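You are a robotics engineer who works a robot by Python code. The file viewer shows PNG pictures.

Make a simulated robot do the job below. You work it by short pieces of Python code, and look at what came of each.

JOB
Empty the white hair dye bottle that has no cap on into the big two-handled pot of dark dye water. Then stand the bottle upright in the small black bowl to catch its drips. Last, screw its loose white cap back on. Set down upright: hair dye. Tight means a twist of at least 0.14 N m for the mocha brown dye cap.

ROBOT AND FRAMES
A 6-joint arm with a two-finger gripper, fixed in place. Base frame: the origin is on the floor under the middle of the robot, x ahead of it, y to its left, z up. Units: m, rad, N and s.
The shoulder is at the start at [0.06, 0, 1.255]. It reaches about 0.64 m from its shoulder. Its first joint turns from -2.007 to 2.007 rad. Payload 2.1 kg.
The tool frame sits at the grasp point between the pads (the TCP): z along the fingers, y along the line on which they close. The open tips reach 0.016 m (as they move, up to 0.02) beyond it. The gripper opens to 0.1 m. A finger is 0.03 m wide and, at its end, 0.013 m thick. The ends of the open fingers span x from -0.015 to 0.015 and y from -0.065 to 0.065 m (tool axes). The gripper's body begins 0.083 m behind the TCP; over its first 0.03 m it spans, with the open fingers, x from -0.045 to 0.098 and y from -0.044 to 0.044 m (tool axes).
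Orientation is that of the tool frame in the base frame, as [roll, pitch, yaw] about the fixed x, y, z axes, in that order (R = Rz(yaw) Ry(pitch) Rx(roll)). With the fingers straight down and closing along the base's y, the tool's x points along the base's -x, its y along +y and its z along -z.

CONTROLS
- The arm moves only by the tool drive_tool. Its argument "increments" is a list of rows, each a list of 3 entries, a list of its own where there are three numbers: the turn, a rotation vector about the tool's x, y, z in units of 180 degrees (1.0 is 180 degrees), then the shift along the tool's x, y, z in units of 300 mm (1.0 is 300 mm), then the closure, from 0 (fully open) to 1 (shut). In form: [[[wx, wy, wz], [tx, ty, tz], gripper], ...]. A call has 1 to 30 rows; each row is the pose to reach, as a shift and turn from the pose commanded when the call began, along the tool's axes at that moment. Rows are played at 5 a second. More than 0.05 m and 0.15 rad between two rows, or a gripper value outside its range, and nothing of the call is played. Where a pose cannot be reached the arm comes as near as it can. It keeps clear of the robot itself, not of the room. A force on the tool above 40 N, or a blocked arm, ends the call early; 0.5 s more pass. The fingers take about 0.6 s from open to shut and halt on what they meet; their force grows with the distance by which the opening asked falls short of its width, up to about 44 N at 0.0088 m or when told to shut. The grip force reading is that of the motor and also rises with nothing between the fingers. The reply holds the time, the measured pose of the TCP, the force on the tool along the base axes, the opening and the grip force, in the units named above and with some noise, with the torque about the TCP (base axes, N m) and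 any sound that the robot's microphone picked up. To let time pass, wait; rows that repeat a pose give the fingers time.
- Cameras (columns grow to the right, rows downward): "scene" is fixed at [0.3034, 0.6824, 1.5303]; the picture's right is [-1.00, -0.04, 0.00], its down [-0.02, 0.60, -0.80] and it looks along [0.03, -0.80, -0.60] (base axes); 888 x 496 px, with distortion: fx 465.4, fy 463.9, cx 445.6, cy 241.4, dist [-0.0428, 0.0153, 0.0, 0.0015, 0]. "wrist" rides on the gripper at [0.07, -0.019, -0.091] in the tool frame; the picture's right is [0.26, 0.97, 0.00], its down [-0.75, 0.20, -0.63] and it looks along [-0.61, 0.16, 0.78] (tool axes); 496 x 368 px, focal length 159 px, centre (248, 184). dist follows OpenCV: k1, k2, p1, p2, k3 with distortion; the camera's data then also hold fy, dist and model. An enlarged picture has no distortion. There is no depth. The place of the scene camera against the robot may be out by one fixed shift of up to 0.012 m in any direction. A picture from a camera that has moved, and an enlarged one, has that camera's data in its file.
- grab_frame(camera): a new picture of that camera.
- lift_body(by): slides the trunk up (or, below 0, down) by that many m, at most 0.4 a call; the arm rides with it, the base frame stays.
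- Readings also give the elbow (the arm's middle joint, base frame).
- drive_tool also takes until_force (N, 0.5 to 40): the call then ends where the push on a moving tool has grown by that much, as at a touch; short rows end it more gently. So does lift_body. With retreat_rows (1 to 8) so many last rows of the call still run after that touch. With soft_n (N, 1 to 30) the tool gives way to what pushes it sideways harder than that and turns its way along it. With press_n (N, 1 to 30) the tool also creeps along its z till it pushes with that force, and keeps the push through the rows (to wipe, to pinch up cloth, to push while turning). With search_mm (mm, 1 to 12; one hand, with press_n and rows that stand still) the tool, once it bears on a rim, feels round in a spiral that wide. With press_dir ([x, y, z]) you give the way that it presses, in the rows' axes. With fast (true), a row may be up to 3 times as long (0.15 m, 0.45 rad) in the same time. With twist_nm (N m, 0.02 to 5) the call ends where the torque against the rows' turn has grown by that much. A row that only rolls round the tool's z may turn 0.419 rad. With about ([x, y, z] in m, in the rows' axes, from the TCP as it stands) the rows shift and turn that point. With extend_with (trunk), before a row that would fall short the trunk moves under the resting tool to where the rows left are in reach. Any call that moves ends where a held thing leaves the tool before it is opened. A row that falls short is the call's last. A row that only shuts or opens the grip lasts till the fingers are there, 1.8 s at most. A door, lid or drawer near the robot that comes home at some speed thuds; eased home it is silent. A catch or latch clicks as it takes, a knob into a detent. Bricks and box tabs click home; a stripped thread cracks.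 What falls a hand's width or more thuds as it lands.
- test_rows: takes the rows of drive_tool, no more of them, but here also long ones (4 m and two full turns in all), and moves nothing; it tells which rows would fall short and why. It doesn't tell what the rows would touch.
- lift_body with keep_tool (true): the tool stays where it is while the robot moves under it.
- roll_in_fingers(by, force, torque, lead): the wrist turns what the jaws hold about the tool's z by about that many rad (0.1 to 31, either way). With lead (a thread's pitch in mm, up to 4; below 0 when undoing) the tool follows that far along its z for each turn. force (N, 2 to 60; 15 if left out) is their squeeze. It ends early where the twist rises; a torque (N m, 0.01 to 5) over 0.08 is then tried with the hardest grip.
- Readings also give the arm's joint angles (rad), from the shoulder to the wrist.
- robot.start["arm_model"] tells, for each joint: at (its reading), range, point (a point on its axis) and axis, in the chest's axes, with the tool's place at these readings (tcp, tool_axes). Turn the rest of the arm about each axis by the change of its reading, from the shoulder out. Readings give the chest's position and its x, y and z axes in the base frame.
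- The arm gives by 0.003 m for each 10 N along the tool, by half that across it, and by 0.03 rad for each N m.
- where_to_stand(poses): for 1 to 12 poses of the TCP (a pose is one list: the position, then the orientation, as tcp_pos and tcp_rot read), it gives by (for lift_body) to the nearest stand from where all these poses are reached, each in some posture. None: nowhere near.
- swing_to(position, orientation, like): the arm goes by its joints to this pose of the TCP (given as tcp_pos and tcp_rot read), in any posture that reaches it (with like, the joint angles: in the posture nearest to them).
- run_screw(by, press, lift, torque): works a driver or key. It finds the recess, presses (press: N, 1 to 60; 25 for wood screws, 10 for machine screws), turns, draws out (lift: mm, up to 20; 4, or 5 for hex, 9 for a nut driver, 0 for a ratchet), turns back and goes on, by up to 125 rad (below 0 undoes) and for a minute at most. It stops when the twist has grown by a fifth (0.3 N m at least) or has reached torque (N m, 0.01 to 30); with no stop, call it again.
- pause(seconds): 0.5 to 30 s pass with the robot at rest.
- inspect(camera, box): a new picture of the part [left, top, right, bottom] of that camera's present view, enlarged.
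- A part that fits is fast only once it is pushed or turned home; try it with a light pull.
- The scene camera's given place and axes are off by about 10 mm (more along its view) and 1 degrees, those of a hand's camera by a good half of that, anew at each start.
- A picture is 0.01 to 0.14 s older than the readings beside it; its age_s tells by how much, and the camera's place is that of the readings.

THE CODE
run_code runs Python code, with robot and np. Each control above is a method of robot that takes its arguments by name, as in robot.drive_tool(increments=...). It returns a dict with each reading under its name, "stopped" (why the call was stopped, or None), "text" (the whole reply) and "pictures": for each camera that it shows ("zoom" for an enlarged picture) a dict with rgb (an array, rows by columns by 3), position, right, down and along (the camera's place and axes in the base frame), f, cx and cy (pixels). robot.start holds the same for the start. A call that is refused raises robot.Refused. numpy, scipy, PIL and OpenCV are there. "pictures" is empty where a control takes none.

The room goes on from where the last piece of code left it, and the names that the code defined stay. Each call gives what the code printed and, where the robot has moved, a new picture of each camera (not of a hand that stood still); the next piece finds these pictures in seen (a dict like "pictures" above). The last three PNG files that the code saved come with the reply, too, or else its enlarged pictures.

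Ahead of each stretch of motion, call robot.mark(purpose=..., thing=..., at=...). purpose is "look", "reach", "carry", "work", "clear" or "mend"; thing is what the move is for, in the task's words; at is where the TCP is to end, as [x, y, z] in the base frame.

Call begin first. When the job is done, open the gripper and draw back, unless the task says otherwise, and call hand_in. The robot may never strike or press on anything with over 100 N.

Request:
begin()

```text
The code runs in /workdir/runs/start0.
time: 0.0
tcp_pos: [0.2045, 0.2272, 1.2379]
tcp_rot: [3.141, -0.001, 3.141]
wrist_force: [-0.3, 0.8, 0.0]
torque: [0.03, -0.02, 0.02]
width: 0.1001
finger_force: 0.0
joint angles: [-1.005, 0.164, 0.0, 1.592, 0.0, 1.386, 1.005]
elbow: [0.0929, 0.0546, 1.4656]
trunk travel left (down, up): [-0.89, 0.1]
chest position: [-0.0007, -0.0013, 1.2551]
chest axes: [[1.0, 0.0, 0.0], [0.0, 1.0, -0.0002], [0.0, 0.0002, 1.0]]
at 0 s; pictures: scene, wrist
```

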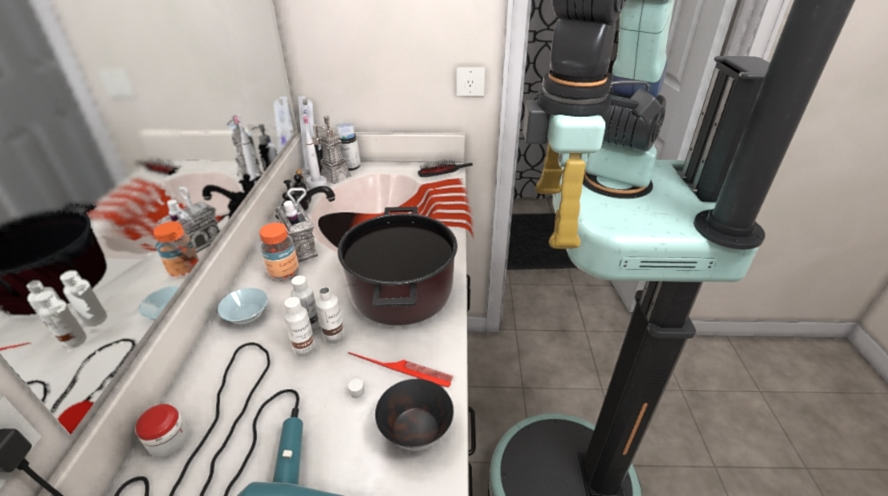

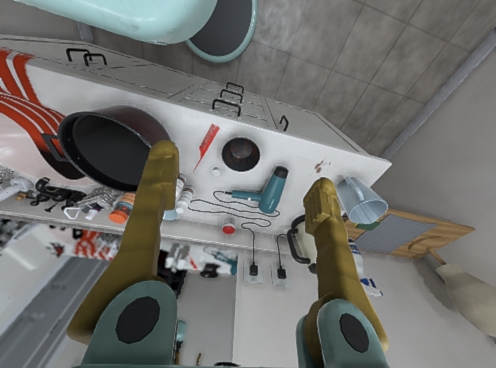

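```python
import pprint
s=robot.start
for k,v in s.items():
    if k!='pictures': print(k, v)
for c,p in s['pictures'].items():
    print(c,{k:v for k,v in p.items() if k!='rgb'})
from PIL import Image
r=robot.inspect(camera='scene',box=[265,255,385,365]); Image.fromarray(r['pictures']['zoom']['rgb']).save('a.png')
print({k:v for k,v in r['pictures']['zoom'].items() if k!='rgb'}, r['pictures']['zoom']['rgb'].shape)
z1=r['pictures']['zoom']
r=robot.inspect(camera='scene',box=[325,340,475,460]); Image.fromarray(r['pictures']['zoom']['rgb']).save('b.png')
z2=r['pictures']['zoom']
r=robot.inspect(camera='wrist',box=[150,120,280,230]); Image.fromarray(r['pictures']['zoom']['rgb']).save('c.png')
z3=r['pictures']['zoom']
```

```text
stopped None
text time: 0.0
tcp_pos: [0.2045, 0.2272, 1.2379]
tcp_rot: [3.141, -0.001, 3.141]
wrist_force: [-0.3, 0.8, 0.0]
torque: [0.03, -0.02, 0.02]
width: 0.1001
finger_force: 0.0
joint angles: [-1.005, 0.164, 0.0, 1.592, 0.0, 1.386, 1.005]
elbow: [0.0929, 0.0546, 1.4656]
trunk travel left (down, up): [-0.89, 0.1]
chest position: [-0.0007, -0.0013, 1.2551]
chest axes: [[1.0, 0.0, 0.0], [0.0, 1.0, -0.0002], [0.0, 0.0002, 1.0]]
time 0.0
tcp_pos [0.2045, 0.2272, 1.2379]
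tcp_rot [3.141, -0.001, 3.141]
wrist_force [-0.3, 0.8, 0.0]
torque [0.03, -0.02, 0.02]
width 0.1001
finger_force 0.0
joint angles [-1.005, 0.164, 0.0, 1.592, 0.0, 1.386, 1.005]
elbow [0.0929, 0.0546, 1.4656]
trunk travel left (down, up) [-0.89, 0.1]
chest position [-0.0007, -0.0013, 1.2551]
chest axes [[1.0, 0.0, 0.0], [0.0, 1.0, -0.0002], [0.0, 0.0002, 1.0]]
arm_model {'at': [-1.00566, 0.16406, 0.0, 1.59244, -0.00017, 1.38527, 1.00583], 'range': [[-1.95477, 1.95477], [-0.31416, 2.70526], [0.0, 0.0], [0.03491, 2.56563], [-2.86234, 2.86234], [-2.00713, 2.00713], [-3.00197, 3.00197]], 'point': [[0.06, -0.0003, -0.1], [0.06, -0.0003, 0.0], [0.0657, 0.0087, 0.0647], [0.095, 0.0548, 0.2106], [0.1319, 0.113, 0.2282], [0.204, 0.2268, 0.2029], [0.204, 0.2268, 0.1329]], 'axis': [[0.0, 0.0002, -1.0], [-0.8445, 0.5355, 0.0001], [0.0, 0.0, 0.0], [-0.8445, 0.5355, 0.0001], [0.5263, 0.8301, -0.1844], [-0.8445, 0.5355, 0.0], [0.0, 0.0001, -1.0]], 'slides': [False, False, False, False, False, False, False], 'tcp': [0.204, 0.2268, -0.0171], 'tool_axes': [[-1.0, 0.0, 0.0], [0.0, 1.0, 0.0001], [0.0, 0.0001, -1.0]]}
scene {'position': array([0.3034, 0.6824, 1.5303]), 'right': array([-0.9992, -0.0388,  0.    ]), 'down': array([-0.0234,  0.6024, -0.7978]), 'along': array([ 0.0309, -0.7972, -0.6029]), 'f': 465.4, 'cx': 445.6, 'cy': 241.4, 'fy': 463.9, 'dist': array([-0.0428,  0.0153,  0.    ,  0.0015,  0.    ]), 'model': 'radial', 'age_s': 0.031}
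wrist {'position': array([0.133 , 0.2099, 1.3282]), 'right': array([-2.569e-01,  9.665e-01, -4.000e-04]), 'down': array([0.7501, 0.1996, 0.6304]), 'along': array([ 0.6092,  0.1617, -0.7763]), 'f': 158.9, 'cx': 248.0, 'cy': 184.0, 'age_s': 0.044}
{'position': array([0.3034, 0.6824, 1.5303]), 'right': array([-0.9992, -0.0388,  0.    ]), 'down': array([-0.0234,  0.6024, -0.7978]), 'along': array([ 0.0309, -0.7972, -0.6029]), 'f': 2078.8, 'cx': 987.3, 'cy': -61.2, 'age_s': 0.031} (498, 888, 3)
at 0 s; pictures: a.png, b.png, c.png
```

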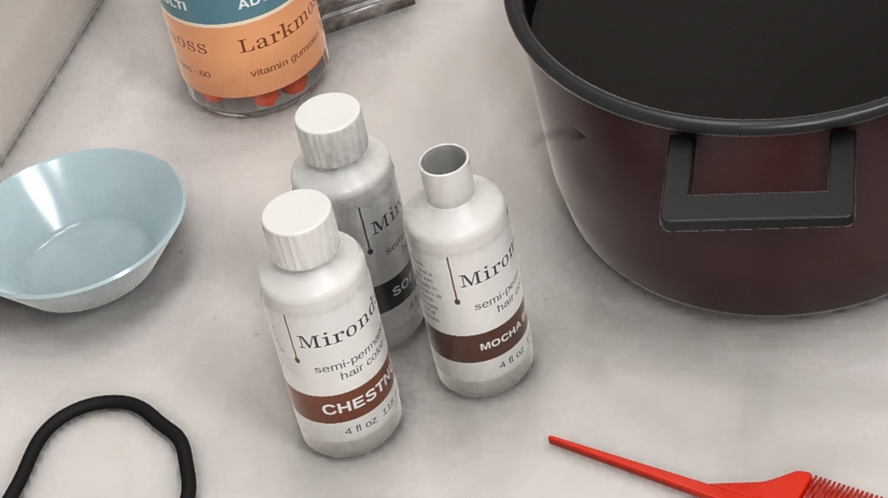

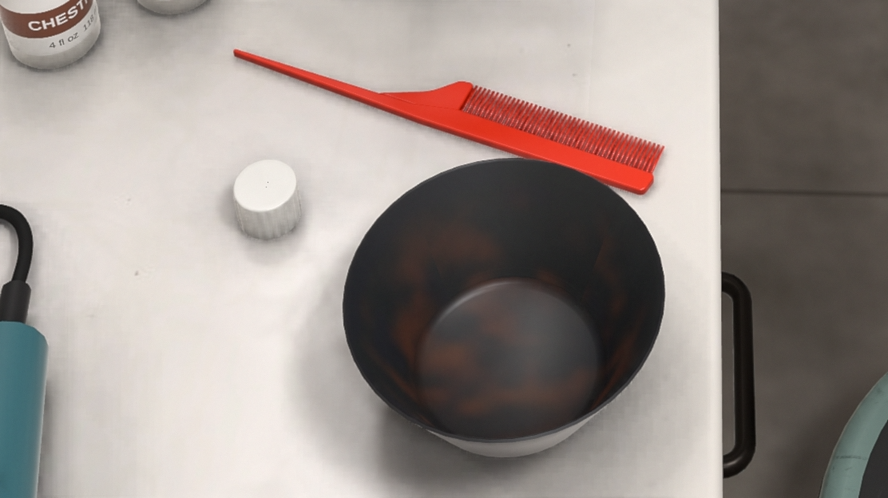

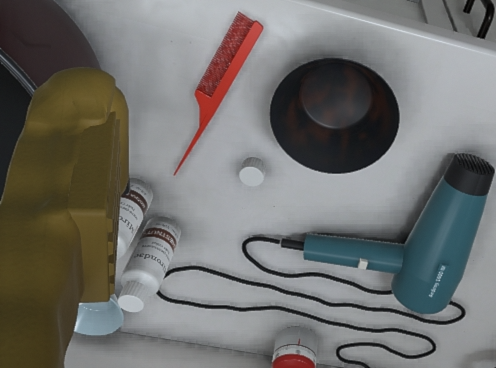

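```python
import cv2
from scipy.spatial.transform import Rotation as Rot
def ray(p,u,v):
    if 'dist' in p and p.get('dist') is not None:
        K=np.array([[p['f'],0,p['cx']],[0,p['fy'],p['cy']],[0,0,1]])
        x,y=cv2.undistortPoints(np.array([[[u,v]]],float),K,np.array(p['dist']))[0,0]
    else:
        x=(u-p['cx'])/p['f'];y=(v-p['cy'])/p['f']
    d=x*np.array(p['right'])+y*np.array(p['down'])+np.array(p['along'])
    return np.array(p['position']),d/np.linalg.norm(d)
def onz(p,u,v,z):
    o,d=ray(p,u,v);return o+d*(z-o[2])/d[2]
def tri(*obs):
    A=np.zeros((3,3));b=np.zeros(3);rs=[]
    for p,u,v in obs:
        o,d=ray(p,u,v);M=np.eye(3)-np.outer(d,d);A+=M;b+=M@o;rs.append((M,o))
    X=np.linalg.solve(A,b)
    return X,[round(float(np.linalg.norm(M@(X-o))),4) for M,o in rs]
def proj(p,X):
    X=np.atleast_2d(X)-np.array(p['position'])
    z=X@np.array(p['along']);x=X@np.array(p['right'])/z;y=X@np.array(p['down'])/z
    if 'dist' in p and p.get('dist') is not None:
        k1,k2,p1,p2,k3=p['dist'];r2=x*x+y*y;k=1+k1*r2+k2*r2**2
        x,y=x*k+2*p1*x*y+p2*(r2+2*x*x),y*k+p1*(r2+2*y*y)+2*p2*x*y
        return np.c_[x*p['f']+p['cx'],y*p['fy']+p['cy']]
    return np.c_[x*p['f']+p['cx'],y*p['f']+p['cy']]
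def zoom(cam,box,name=None,up=1):
    z=robot.inspect(camera=cam,box=[int(b) for b in box])['pictures']['zoom']
    if name:
        im=Image.fromarray(z['rgb'])
        if up!=1: im=im.resize((im.width*up,im.height*up),Image.LANCZOS)
        im.save(name)
    return z
np.set_printoptions(precision=4,suppress=True)
print('comb tip',tri((z2,235,52),(z3,175,175)))
print('cap top',tri((z2,265,185),(z3,251,175)))
print('bowl rim ctr',tri((z2,503,298),(z3,335,116)))
print('chestnut cap top',tri((z1,297,213),(z3,130,303)))
print('comb end',tri((z2,648,191),(z3,262,25)))
z4=zoom('scene',[320,190,480,330],'a.png')
z5=zoom('wrist',[40,90,190,210],'b.png',2)
z6=zoom('wrist',[195,120,275,190],'c.png',2)
```

```text
comb tip (array([0.5197, 0.1004, 0.8221]), [0.0081, 0.0081])
cap top (array([0.4871, 0.185 , 0.8367]), [0.0074, 0.0074])
bowl rim ctr (array([0.3759, 0.2555, 0.866 ]), [0.0067, 0.0067])
chestnut cap top (array([0.6075, 0.0891, 0.9435]), [0.0074, 0.0074])
comb end (array([0.3225, 0.1711, 0.8211]), [0.0081, 0.0081])
at 0 s; pictures: a.png, b.png, c.png
```

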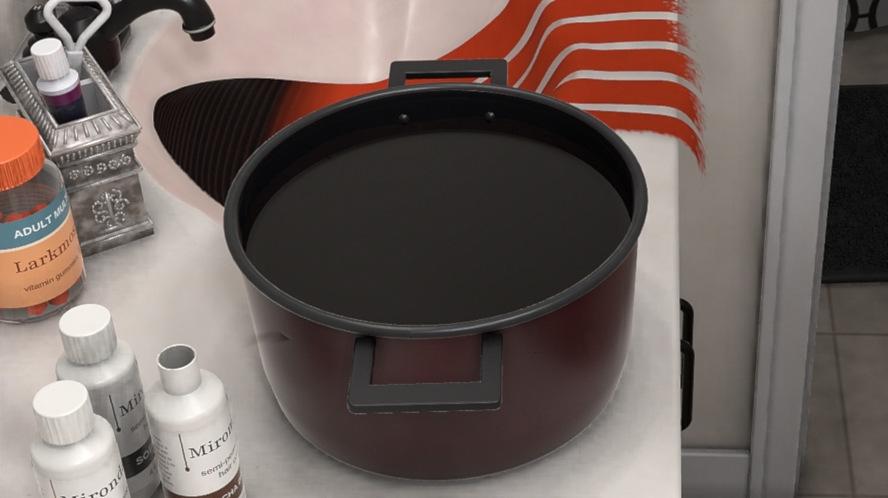

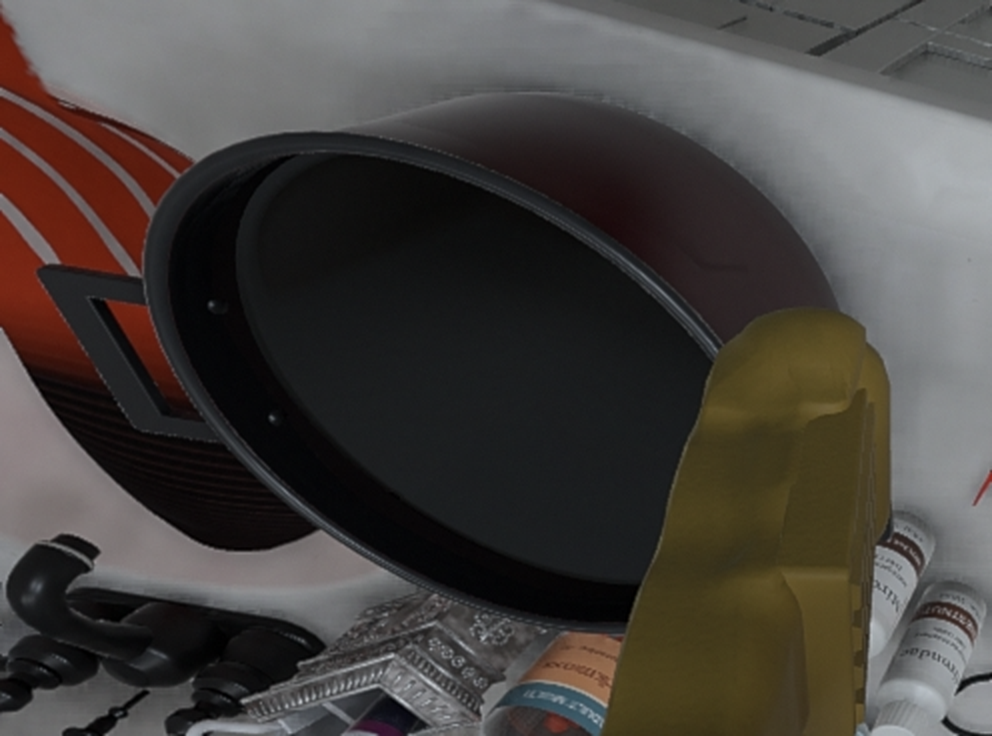

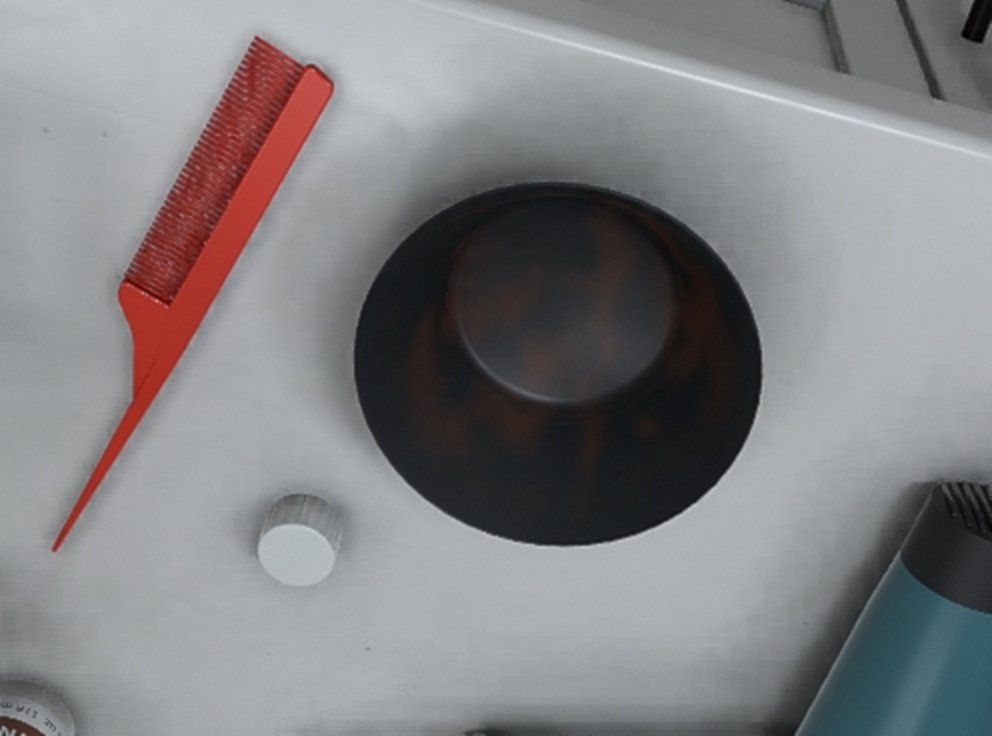

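```python
zg=zoom('scene',[500,130,640,260],'a.png')
zg2=zoom('scene',[480,0,800,300],'b.png')
zw=zoom('wrist',[120,110,380,300],'c.png',2)
for nm,(p,u,v,z) in dict(mouth=(z1,444,159,0.938),ches=(z1,297,213,0.9435),blk=(z1,328,113,0.9435)).items(): print(nm,onz(p,u,v,z))
print('rivet',tri((z4,491,116),(z5,108,153)),tri((z4,404,118),(z5,137,209)))
tcp=np.array(s['tcp_pos'])
print(proj(zg,[tcp+[0,0.0565,-0.016],tcp+[0,-0.0565,-0.016]]))
print(2*proj(zw,[tcp+[0,0.05,-0.016],tcp+[0,-0.05,-0.016]]))
```

```text
mouth [0.5529 0.0592 0.938 ]
ches [0.6014 0.0983 0.9435]
blk [0.6064 0.0389 0.9435]
rivet (array([ 0.4143, -0.1902,  0.9308]), [0.0074, 0.0074]) (array([ 0.4705, -0.1887,  0.9292]), [0.0077, 0.0077])
[[372.3722 455.8234]
 [324.0544 248.1155]]
[[695.1848 288.0377]
 [237.8199 187.8985]]
at 0 s; pictures: a.png, b.png, c.png
```

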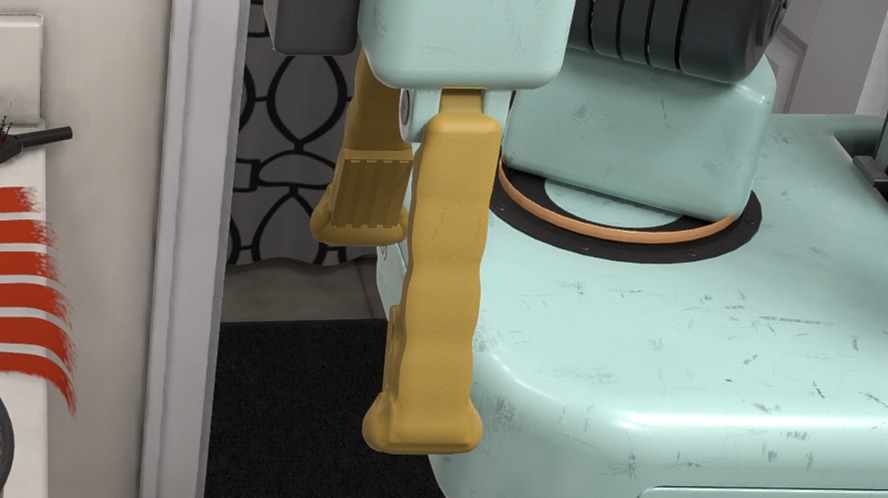

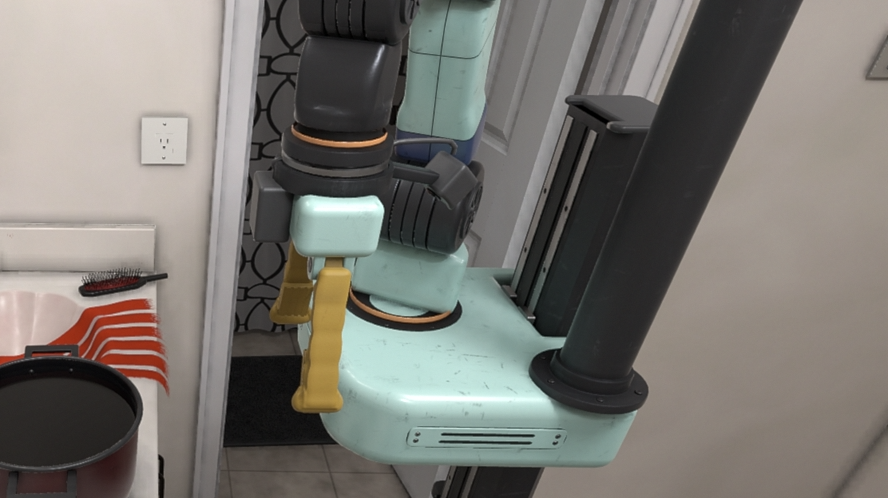

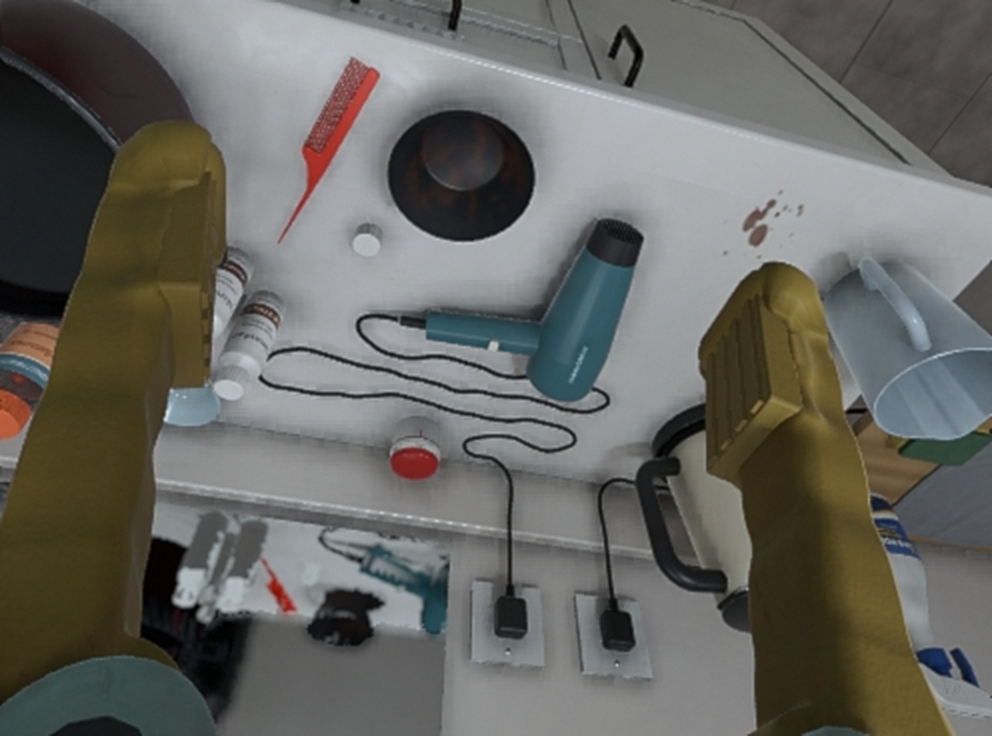

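```python
from scipy.optimize import least_squares
def fitcirc(P):
    P=np.array(P)[:,:2];A=np.c_[2*P,np.ones(len(P))];c=np.linalg.lstsq(A,(P**2).sum(1),rcond=None)[0]
    r=np.sqrt(c[2]+c[0]**2+c[1]**2);return c[:2],r,np.abs(np.linalg.norm(P-c[:2],axis=1)-r).max()
potS=[(224,215),(648,200),(450,84),(420,337),(300,118),(600,122),(260,287),(580,293)]
potW=[(143,270),(300,131),(200,163),(500,185),(700,320),(200,420),(330,533),(550,628)]
for z in (0.94,0.95,0.96):
    print(z,fitcirc([onz(z4,u,v,z) for u,v in potS]),fitcirc([onz(z5,u/2,v/2,z) for u,v in potW]))
bS=[(343,308),(665,288),(510,158),(500,441),(400,198),(620,195),(385,401),(620,390)]
bW=[(354,360),(762,370),(555,182),(565,546),(410,238),(705,240),(415,489),(705,495)]
for z in (0.86,0.87,0.88):
    print(z,fitcirc([onz(z2,u,v,z) for u,v in bS]),fitcirc([onz(z6,u/2,v/2,z) for u,v in bW]))
print('handle',onz(z4,349,406,0.935),onz(z4,501,403,0.935))
print('edge',onz(z2,719,10,0.82),onz(z2,722,490,0.82))
am=s['arm_model']
Q0=np.array(am['at']);PT=np.array(am['point']);AX=np.array(am['axis']);RG=np.array(am['range'])
def fk(q,chest,allp=False):
    R=np.eye(3);t=np.zeros(3);pts=[]
    for i in range(7):
        pts.append(R@PT[i]+t+chest)
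        if i==2: continue
        Ri=Rot.from_rotvec(AX[i]/np.linalg.norm(AX[i])*(q[i]-Q0[i])).as_matrix()
        t=R@(PT[i]-Ri@PT[i])+t;R=R@Ri
    p=R@np.array(am['tcp'])+t+chest;Rt=R@np.array(am['tool_axes']).T
    return (p,Rt,pts) if allp else (p,Rt)
IDX=[0,1,3,4,5,6]
def ik(p,R,q0,chest):
    def f(x):
        q=np.zeros(7);q[IDX]=x;pp,RR=fk(q,chest)
        return np.r_[pp-p,0.2*Rot.from_matrix(RR@R.T).as_rotvec()]
    x0=np.clip(np.array(q0)[IDX],RG[IDX,0]+1e-3,RG[IDX,1]-1e-3)
    r=least_squares(f,x0,bounds=(RG[IDX,0],RG[IDX,1]))
    q=np.zeros(7);q[IDX]=r.x;return q,np.linalg.norm(r.fun)
chest=np.array(s['chest position'])
print(fk(s['joint angles'],chest))
def Rg(yaw,pitch,roll=0):
    # approach heading yaw, pitch below horizontal, camera on top; roll about tool z (deg)
    y,p=np.radians([yaw,pitch])
    z=np.array([np.cos(p)*np.cos(y),np.cos(p)*np.sin(y),-np.sin(p)])
    x=np.array([np.sin(p)*np.cos(y),np.sin(p)*np.sin(y),np.cos(p)])
    return np.c_[x,np.cross(z,x),z]@Rot.from_euler('z',roll,degrees=True).as_matrix()
for dz in (0,-0.1,-0.2):
  for yaw in (-15,-30,-45):
    for pit in (30,45):
        for q0 in ([-.3,1,0,1.2,-1,.5,2.5],[-.3,1,0,1.2,1,.5,-2.5],[-.3,1,0,1.2,1,-.5,2.5],[-.3,1,0,1.2,-1,-.5,-2.5],[-.3,1,0,1.2,-1,.5,-2.5],[-.3,1,0,1.2,1,.5,2.5]):
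            q,e=ik(np.array([.56,.055,.89]),Rg(yaw,pit),q0,chest+[0,0,dz])
            if e<1e-3: print(dz,yaw,pit,q.round(2))
```

```text
0.94 (array([ 0.4327, -0.0804]), np.float64(0.12238135875190478), np.float64(0.0025245008206304237)) (array([ 0.4503, -0.0948]), np.float64(0.12691843502385186), np.float64(0.0022967971640909246))
0.95 (array([ 0.4305, -0.0675]), np.float64(0.12030815260669293), np.float64(0.002481734416758183)) (array([ 0.4422, -0.0869]), np.float64(0.12364902659974332), np.float64(0.002237631858474573))
0.96 (array([ 0.4283, -0.0546]), np.float64(0.11823494646147921), np.float64(0.0024389680128840546)) (array([ 0.434 , -0.0791]), np.float64(0.1203796181756361), np.float64(0.002178466552856209))
0.86 (array([0.3706, 0.253 ]), np.float64(0.06297680716034022), np.float64(0.0007146176213677774)) (array([0.3905, 0.2542]), np.float64(0.06424826961490711), np.float64(0.00037082377465712246))
0.87 (array([0.3696, 0.2594]), np.float64(0.06203727550048318), np.float64(0.0007039564603726137)) (array([0.385 , 0.2533]), np.float64(0.0628760297683702), np.float64(0.00036290357443116705))
0.88 (array([0.3686, 0.2658]), np.float64(0.06109774384062442), np.float64(0.000693295299379143)) (array([0.3795, 0.2524]), np.float64(0.06150378992182999), np.float64(0.00035498337420102055))
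handle [0.4575 0.0889 0.935 ] [0.3803 0.0837 0.935 ]
edge [0.2849 0.0722 0.82  ] [0.2832 0.3096 0.82  ]
(array([0.2034, 0.2254, 1.2381]), array([[-1.    , -0.0001, -0.0003],
       [-0.0001,  1.    , -0.    ],
       [ 0.0003, -0.    , -1.    ]]))
0 -15 30 [-0.32  1.95  0.    0.56  1.02 -0.59  2.53]
0 -15 30 [-0.32  1.95  0.    0.56  1.02 -0.59  2.53]
0 -15 30 [-0.32  1.95  0.    0.56 -2.12  0.59 -0.62]
0 -15 30 [-0.32  1.95  0.    0.56  1.02 -0.59  2.53]
0 -15 45 [-0.27  1.81  0.    0.58  1.66 -0.37  1.87]
0 -15 45 [-0.27  1.81  0.    0.58  1.66 -0.37  1.87]
0 -15 45 [-0.27  1.81  0.    0.58 -1.48  0.37 -1.27]
0 -15 45 [-0.27  1.81  0.    0.58 -1.48  0.37 -1.27]
0 -15 45 [-0.27  1.81  0.    0.58  1.66 -0.37  1.87]
-0.1 -15 30 [-0.32  1.37  0.    1.33  0.83 -0.7   2.77]
-0.1 -15 30 [-0.32  1.37  0.    1.33  0.83 -0.7   2.77]
-0.1 -15 30 [-0.32  1.37  0.    1.33 -2.31  0.7  -0.38]
-0.1 -15 30 [-0.32  1.37  0.    1.33  0.83 -0.7   2.77]
-0.1 -15 45 [-0.27  1.28  0.    1.21  1.41 -0.37  2.14]
-0.1 -15 45 [-0.27  1.28  0.    1.21  1.41 -0.37  2.14]
-0.1 -15 45 [-0.27  1.28  0.    1.21 -1.73  0.37 -1.  ]
-0.1 -15 45 [-0.27  1.28  0.    1.21 -1.73  0.37 -1.  ]
-0.1 -15 45 [-0.27  1.28  0.    1.21  1.41 -0.37  2.14]
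-0.1 -30 30 [-0.42  1.5   0.    0.97  1.45 -0.79  2.35]
-0.1 -30 30 [-0.42  1.5   0.    0.97  1.45 -0.79  2.35]
-0.1 -30 30 [-0.42  1.5   0.    0.97 -1.69  0.79 -0.79]
-0.1 -30 30 [-0.42  1.5   0.    0.97  1.45 -0.79  2.35]
-0.1 -30 45 [-0.35  1.42  0.    0.89  1.95 -0.63  1.81]
-0.1 -30 45 [-0.35  1.42  0.    0.89  1.95 -0.63  1.81]
-0.1 -30 45 [-0.35  1.42  0.    0.89 -1.19  0.63 -1.33]
-0.1 -30 45 [-0.35  1.42  0.    0.89 -1.19  0.63 -1.33]
-0.1 -30 45 [-0.35  1.42  0.    0.89  1.95 -0.63  1.81]
-0.2 -15 30 [-0.32  0.98  0.    1.58  0.97 -0.62  2.59]
-0.2 -15 30 [-0.32  0.98  0.    1.58  0.97 -0.62  2.59]
-0.2 -15 30 [-0.32  0.98  0.    1.58 -2.17  0.62 -0.55]
-0.2 -15 30 [-0.32  0.98  0.    1.58  0.97 -0.62  2.59]
-0.2 -15 45 [-0.27  0.94  0.    1.37  1.87 -0.38  1.64]
-0.2 -15 45 [-0.27  0.94  0.    1.37 -1.27  0.39 -1.5 ]
-0.2 -15 45 [-0.27  0.94  0.    1.37  1.87 -0.38  1.64]
-0.2 -15 45 [-0.27  0.94  0.    1.37 -1.27  0.39 -1.5 ]
-0.2 -15 45 [-0.27  0.94  0.    1.37 -1.27  0.39 -1.5 ]
-0.2 -15 45 [-0.27  0.94  0.    1.37  1.87 -0.38  1.64]
-0.2 -30 30 [-0.42  1.1   0.    1.28  1.53 -0.78  2.23]
-0.2 -30 30 [-0.42  1.1   0.    1.28  1.53 -0.78  2.23]
-0.2 -30 30 [-0.42  1.1   0.    1.28 -1.61  0.78 -0.91]
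-0.2 -30 30 [-0.42  1.1   0.    1.28 -1.61  0.78 -0.91]
-0.2 -30 30 [-0.42  1.1   0.    1.28  1.53 -0.78  2.23]
-0.2 -30 45 [-0.35  1.07  0.    1.1   2.12 -0.69  1.6 ]
-0.2 -30 45 [-0.35  1.07  0.    1.09 -1.02  0.69 -1.54]
-0.2 -30 45 [-0.35  1.07  0.    1.1   2.12 -0.69  1.6 ]
-0.2 -30 45 [-0.35  1.07  0.    1.09 -1.02  0.69 -1.54]
-0.2 -30 45 [-0.35  1.07  0.    1.09 -1.02  0.69 -1.54]
-0.2 -30 45 [-0.35  1.07  0.    1.1   2.12 -0.69  1.6 ]
-0.2 -45 30 [-0.48  1.38  0.    0.67  1.94 -1.09  1.88]
-0.2 -45 30 [-0.48  1.38  0.    0.67  1.94 -1.09  1.88]
-0.2 -45 30 [-0.48  1.38  0.    0.66 -1.2   1.09 -1.27]
-0.2 -45 30 [-0.48  1.38  0.    0.66 -1.2   1.09 -1.27]
-0.2 -45 30 [-0.48  1.38  0.    0.67  1.94 -1.09  1.88]
-0.2 -45 45 [-0.4   1.46  0.    0.28  2.35 -1.18  1.42]
-0.2 -45 45 [-0.4   1.46  0.    0.28 -0.79  1.18 -1.72]
-0.2 -45 45 [-0.4   1.46  0.    0.28  2.35 -1.18  1.42]
-0.2 -45 45 [-0.4   1.46  0.    0.28 -0.79  1.18 -1.72]
-0.2 -45 45 [-0.4   1.46  0.    0.28 -0.79  1.18 -1.72]
-0.2 -45 45 [-0.4   1.46  0.    0.28  2.35 -1.18  1.42]
at 0 s; pictures: none, as the robot has not moved
```

```python
SA=zoom('scene',[245,272,393,355],'a.png',2)
SB=zoom('scene',[325,255,473,338],'b.png',2)
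SC=zoom('scene',[325,335,473,418],'c.png',2)
SD=zoom('scene',[340,372,488,455])
SE=zoom('scene',[325,200,473,283])
SF=zoom('scene',[205,215,353,298])
SG=zoom('scene',[200,385,348,468])
S0=robot.grab_frame(camera='scene')['pictures']['scene']
W0=robot.grab_frame(camera='wrist')['pictures']['wrist']
W0a=zoom('wrist',[185,118,268,180]);W0b=zoom('wrist',[150,165,233,227]);W0c=zoom('wrist',[30,110,113,172]);W0d=zoom('wrist',[215,160,298,240]);W0e=zoom('wrist',[90,170,173,232])
```

```text
at 0 s; pictures: a.png, b.png, c.png
```

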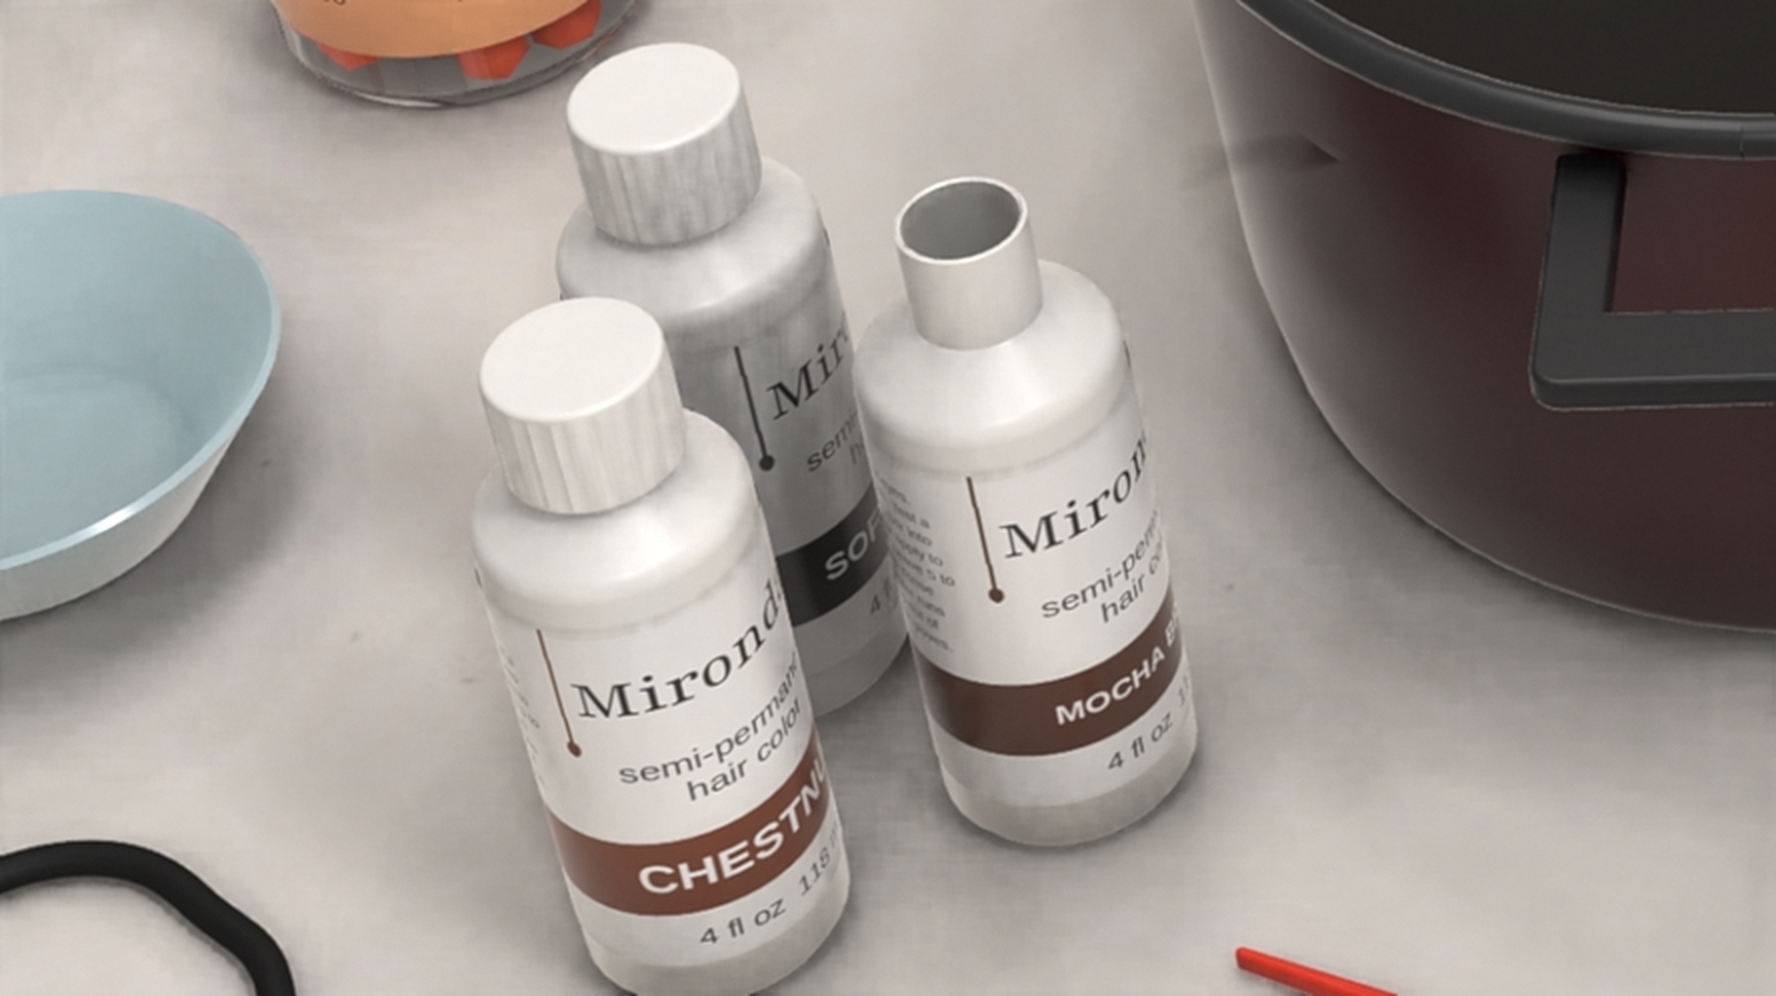

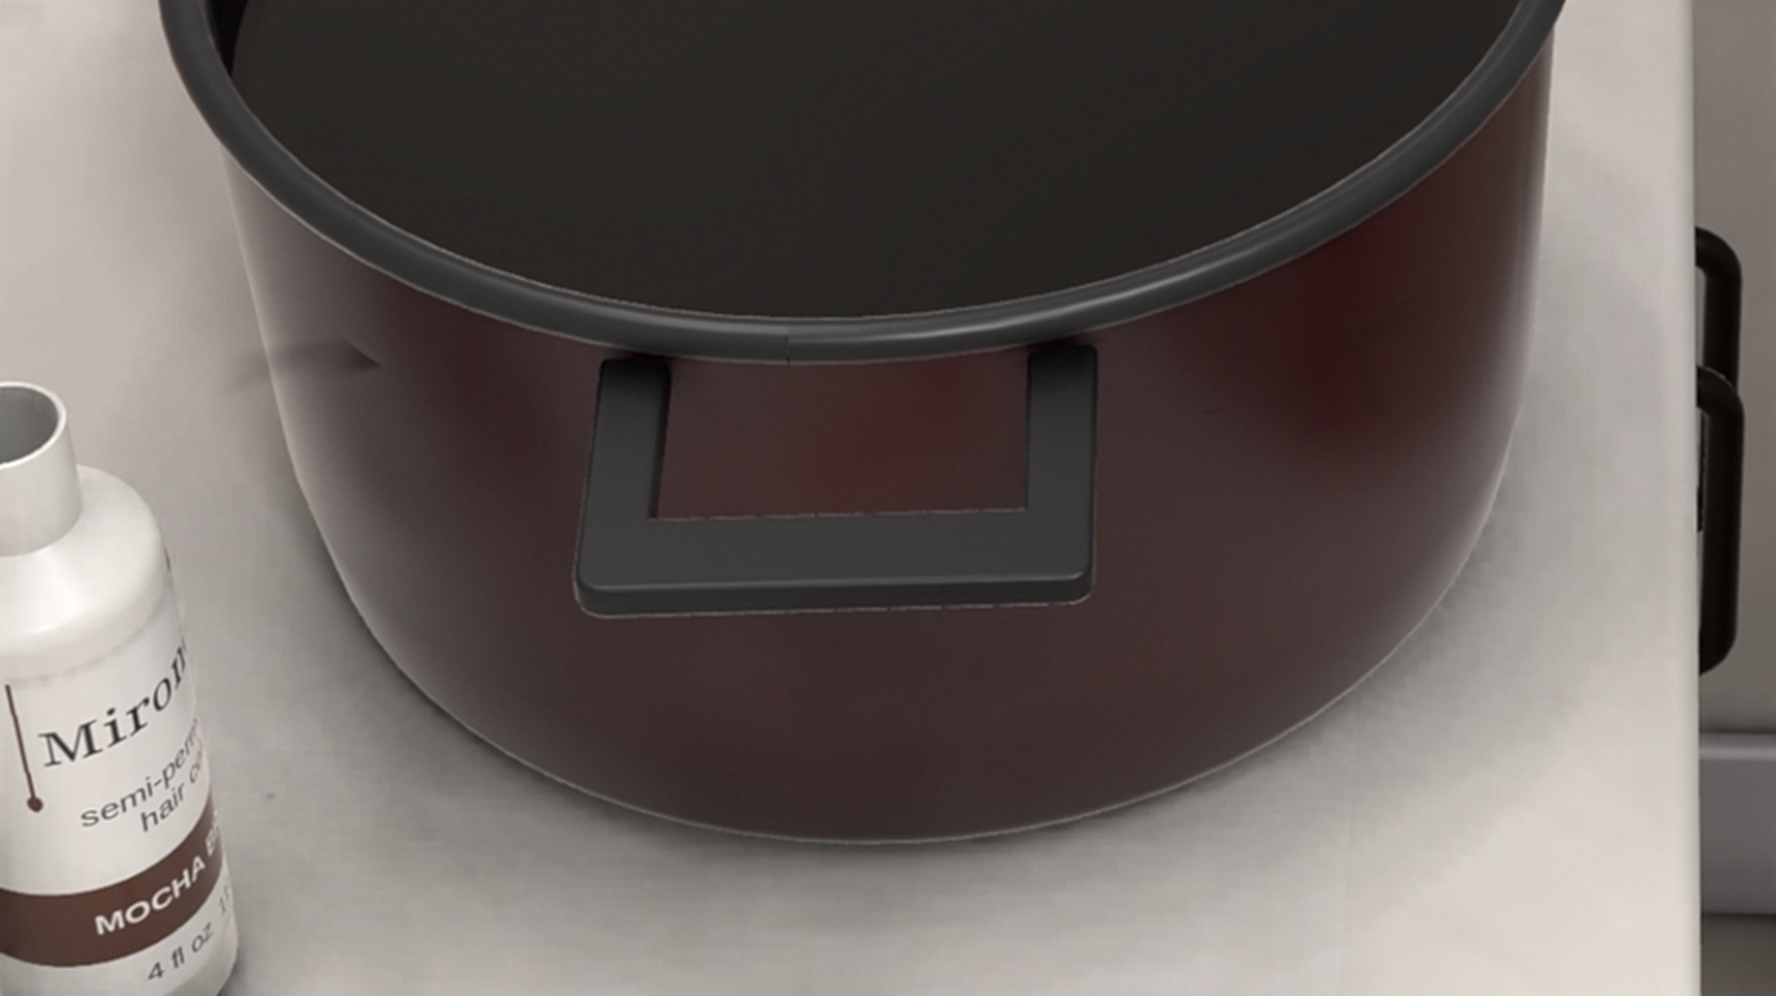

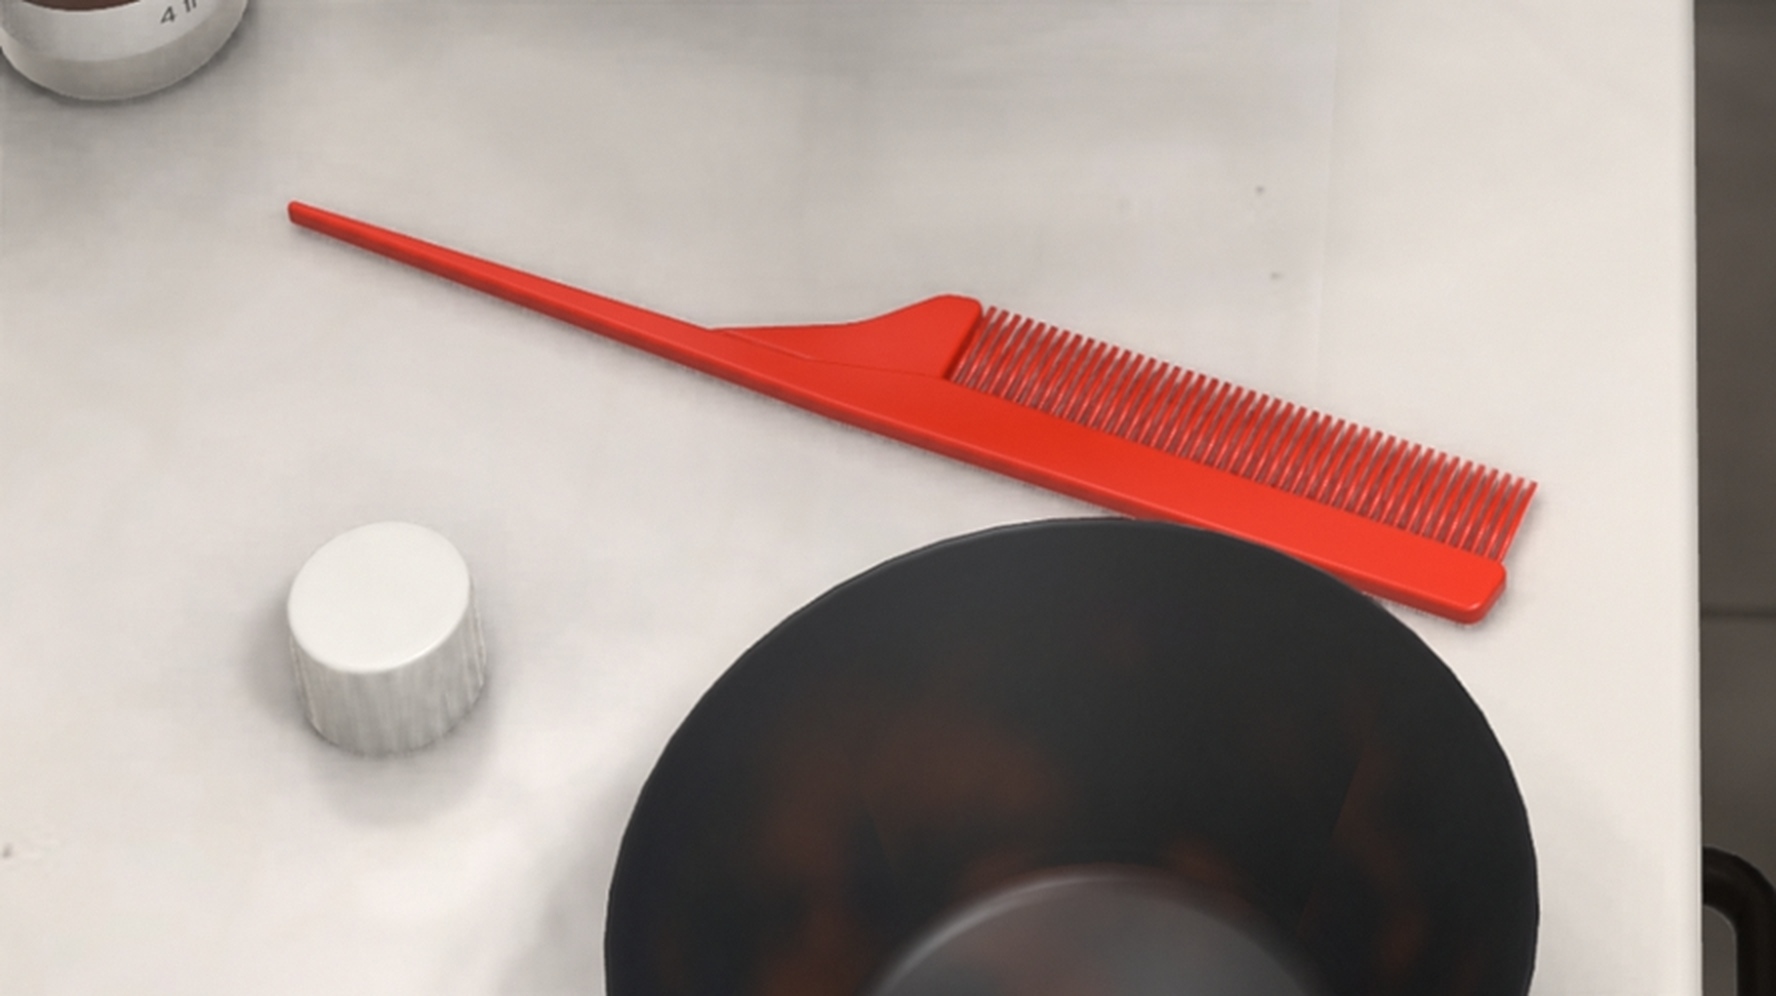

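```python
def sv(z,name,up=2): Image.fromarray(z['rgb']).resize((z['rgb'].shape[1]*up,z['rgb'].shape[0]*up),Image.LANCZOS).save(name)
def h(p,u,v,k=2): return (p,u/k,v/k)
def axdist(p,u,v,c):
    o,d=ray(p,u,v);n=np.array([d[1],-d[0]]);n/=np.linalg.norm(n);return (o[:2]-c[:2])@n
m=onz(*h(SA,961,220),0.936);print('mouth',m)
print('neck r',[axdist(*h(SA,u,v),m) for u,v in [(904,285),(1036,260)]])
print('body r',[axdist(*h(SA,u,v),m) for u,v in [(860,410),(931,720),(1131,360),(1184,640)]])
for zc in (0.938,0.94):
    c=onz(*h(SA,573,358),zc);b=onz(*h(SA,654,98),zc);print(c,b,np.linalg.norm((c-m)[:2]),np.linalg.norm((b-m)[:2]))
print('cap r',[axdist(*h(SA,u,v),c) for u,v in [(490,430),(677,390)]])
print('body r',[axdist(*h(SA,u,v),c) for u,v in [(476,575),(562,865),(840,820)]])
# label dots have the same height on all three
for u,v in [(996,596),(574,749),(767,463)]: print(onz(*h(SA,u,v),0.87))
# front bottom
for z in (0.815,0.82,0.825): print(z,np.linalg.norm((onz(*h(SA,1080,844),z)-m)[:2]))
print(onz(*h(SB,580,588),0.938),onz(*h(SB,1093,575),0.938))
sv(W0a,'a.png');sv(W0b,'b.png');sv(W0c,'c.png')
```

```text
mouth [0.5537 0.0574 0.936 ]
neck r [np.float64(-0.010574550236845495), np.float64(0.00996853455218825)]
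body r [np.float64(-0.021406047677817428), np.float64(-0.021769728312319308), np.float64(0.021447504139848445), np.float64(0.02126763787362524)]
[0.6044 0.0922 0.938 ] [0.6093 0.0331 0.938 ] 0.06150474097683031 0.06075517164263953
[0.6034 0.0942 0.94  ] [0.6083 0.0353 0.94  ] 0.061831987503653756 0.05895234794358892
cap r [np.float64(-0.01423758254396774), np.float64(0.013310644773108423)]
body r [np.float64(-0.022119154400951867), np.float64(-0.022408505526259465), np.float64(0.020834196903376945)]
[0.5539 0.0757 0.87  ]
[0.6124 0.1104 0.87  ]
[0.5992 0.0476 0.87  ]
0.815 0.02359087951514917
0.82 0.028112192874731805
0.825 0.032639204183699914
[0.4567 0.0915 0.938 ] [0.3798 0.0858 0.938 ]
at 0 s; pictures: a.png, b.png, c.png
```

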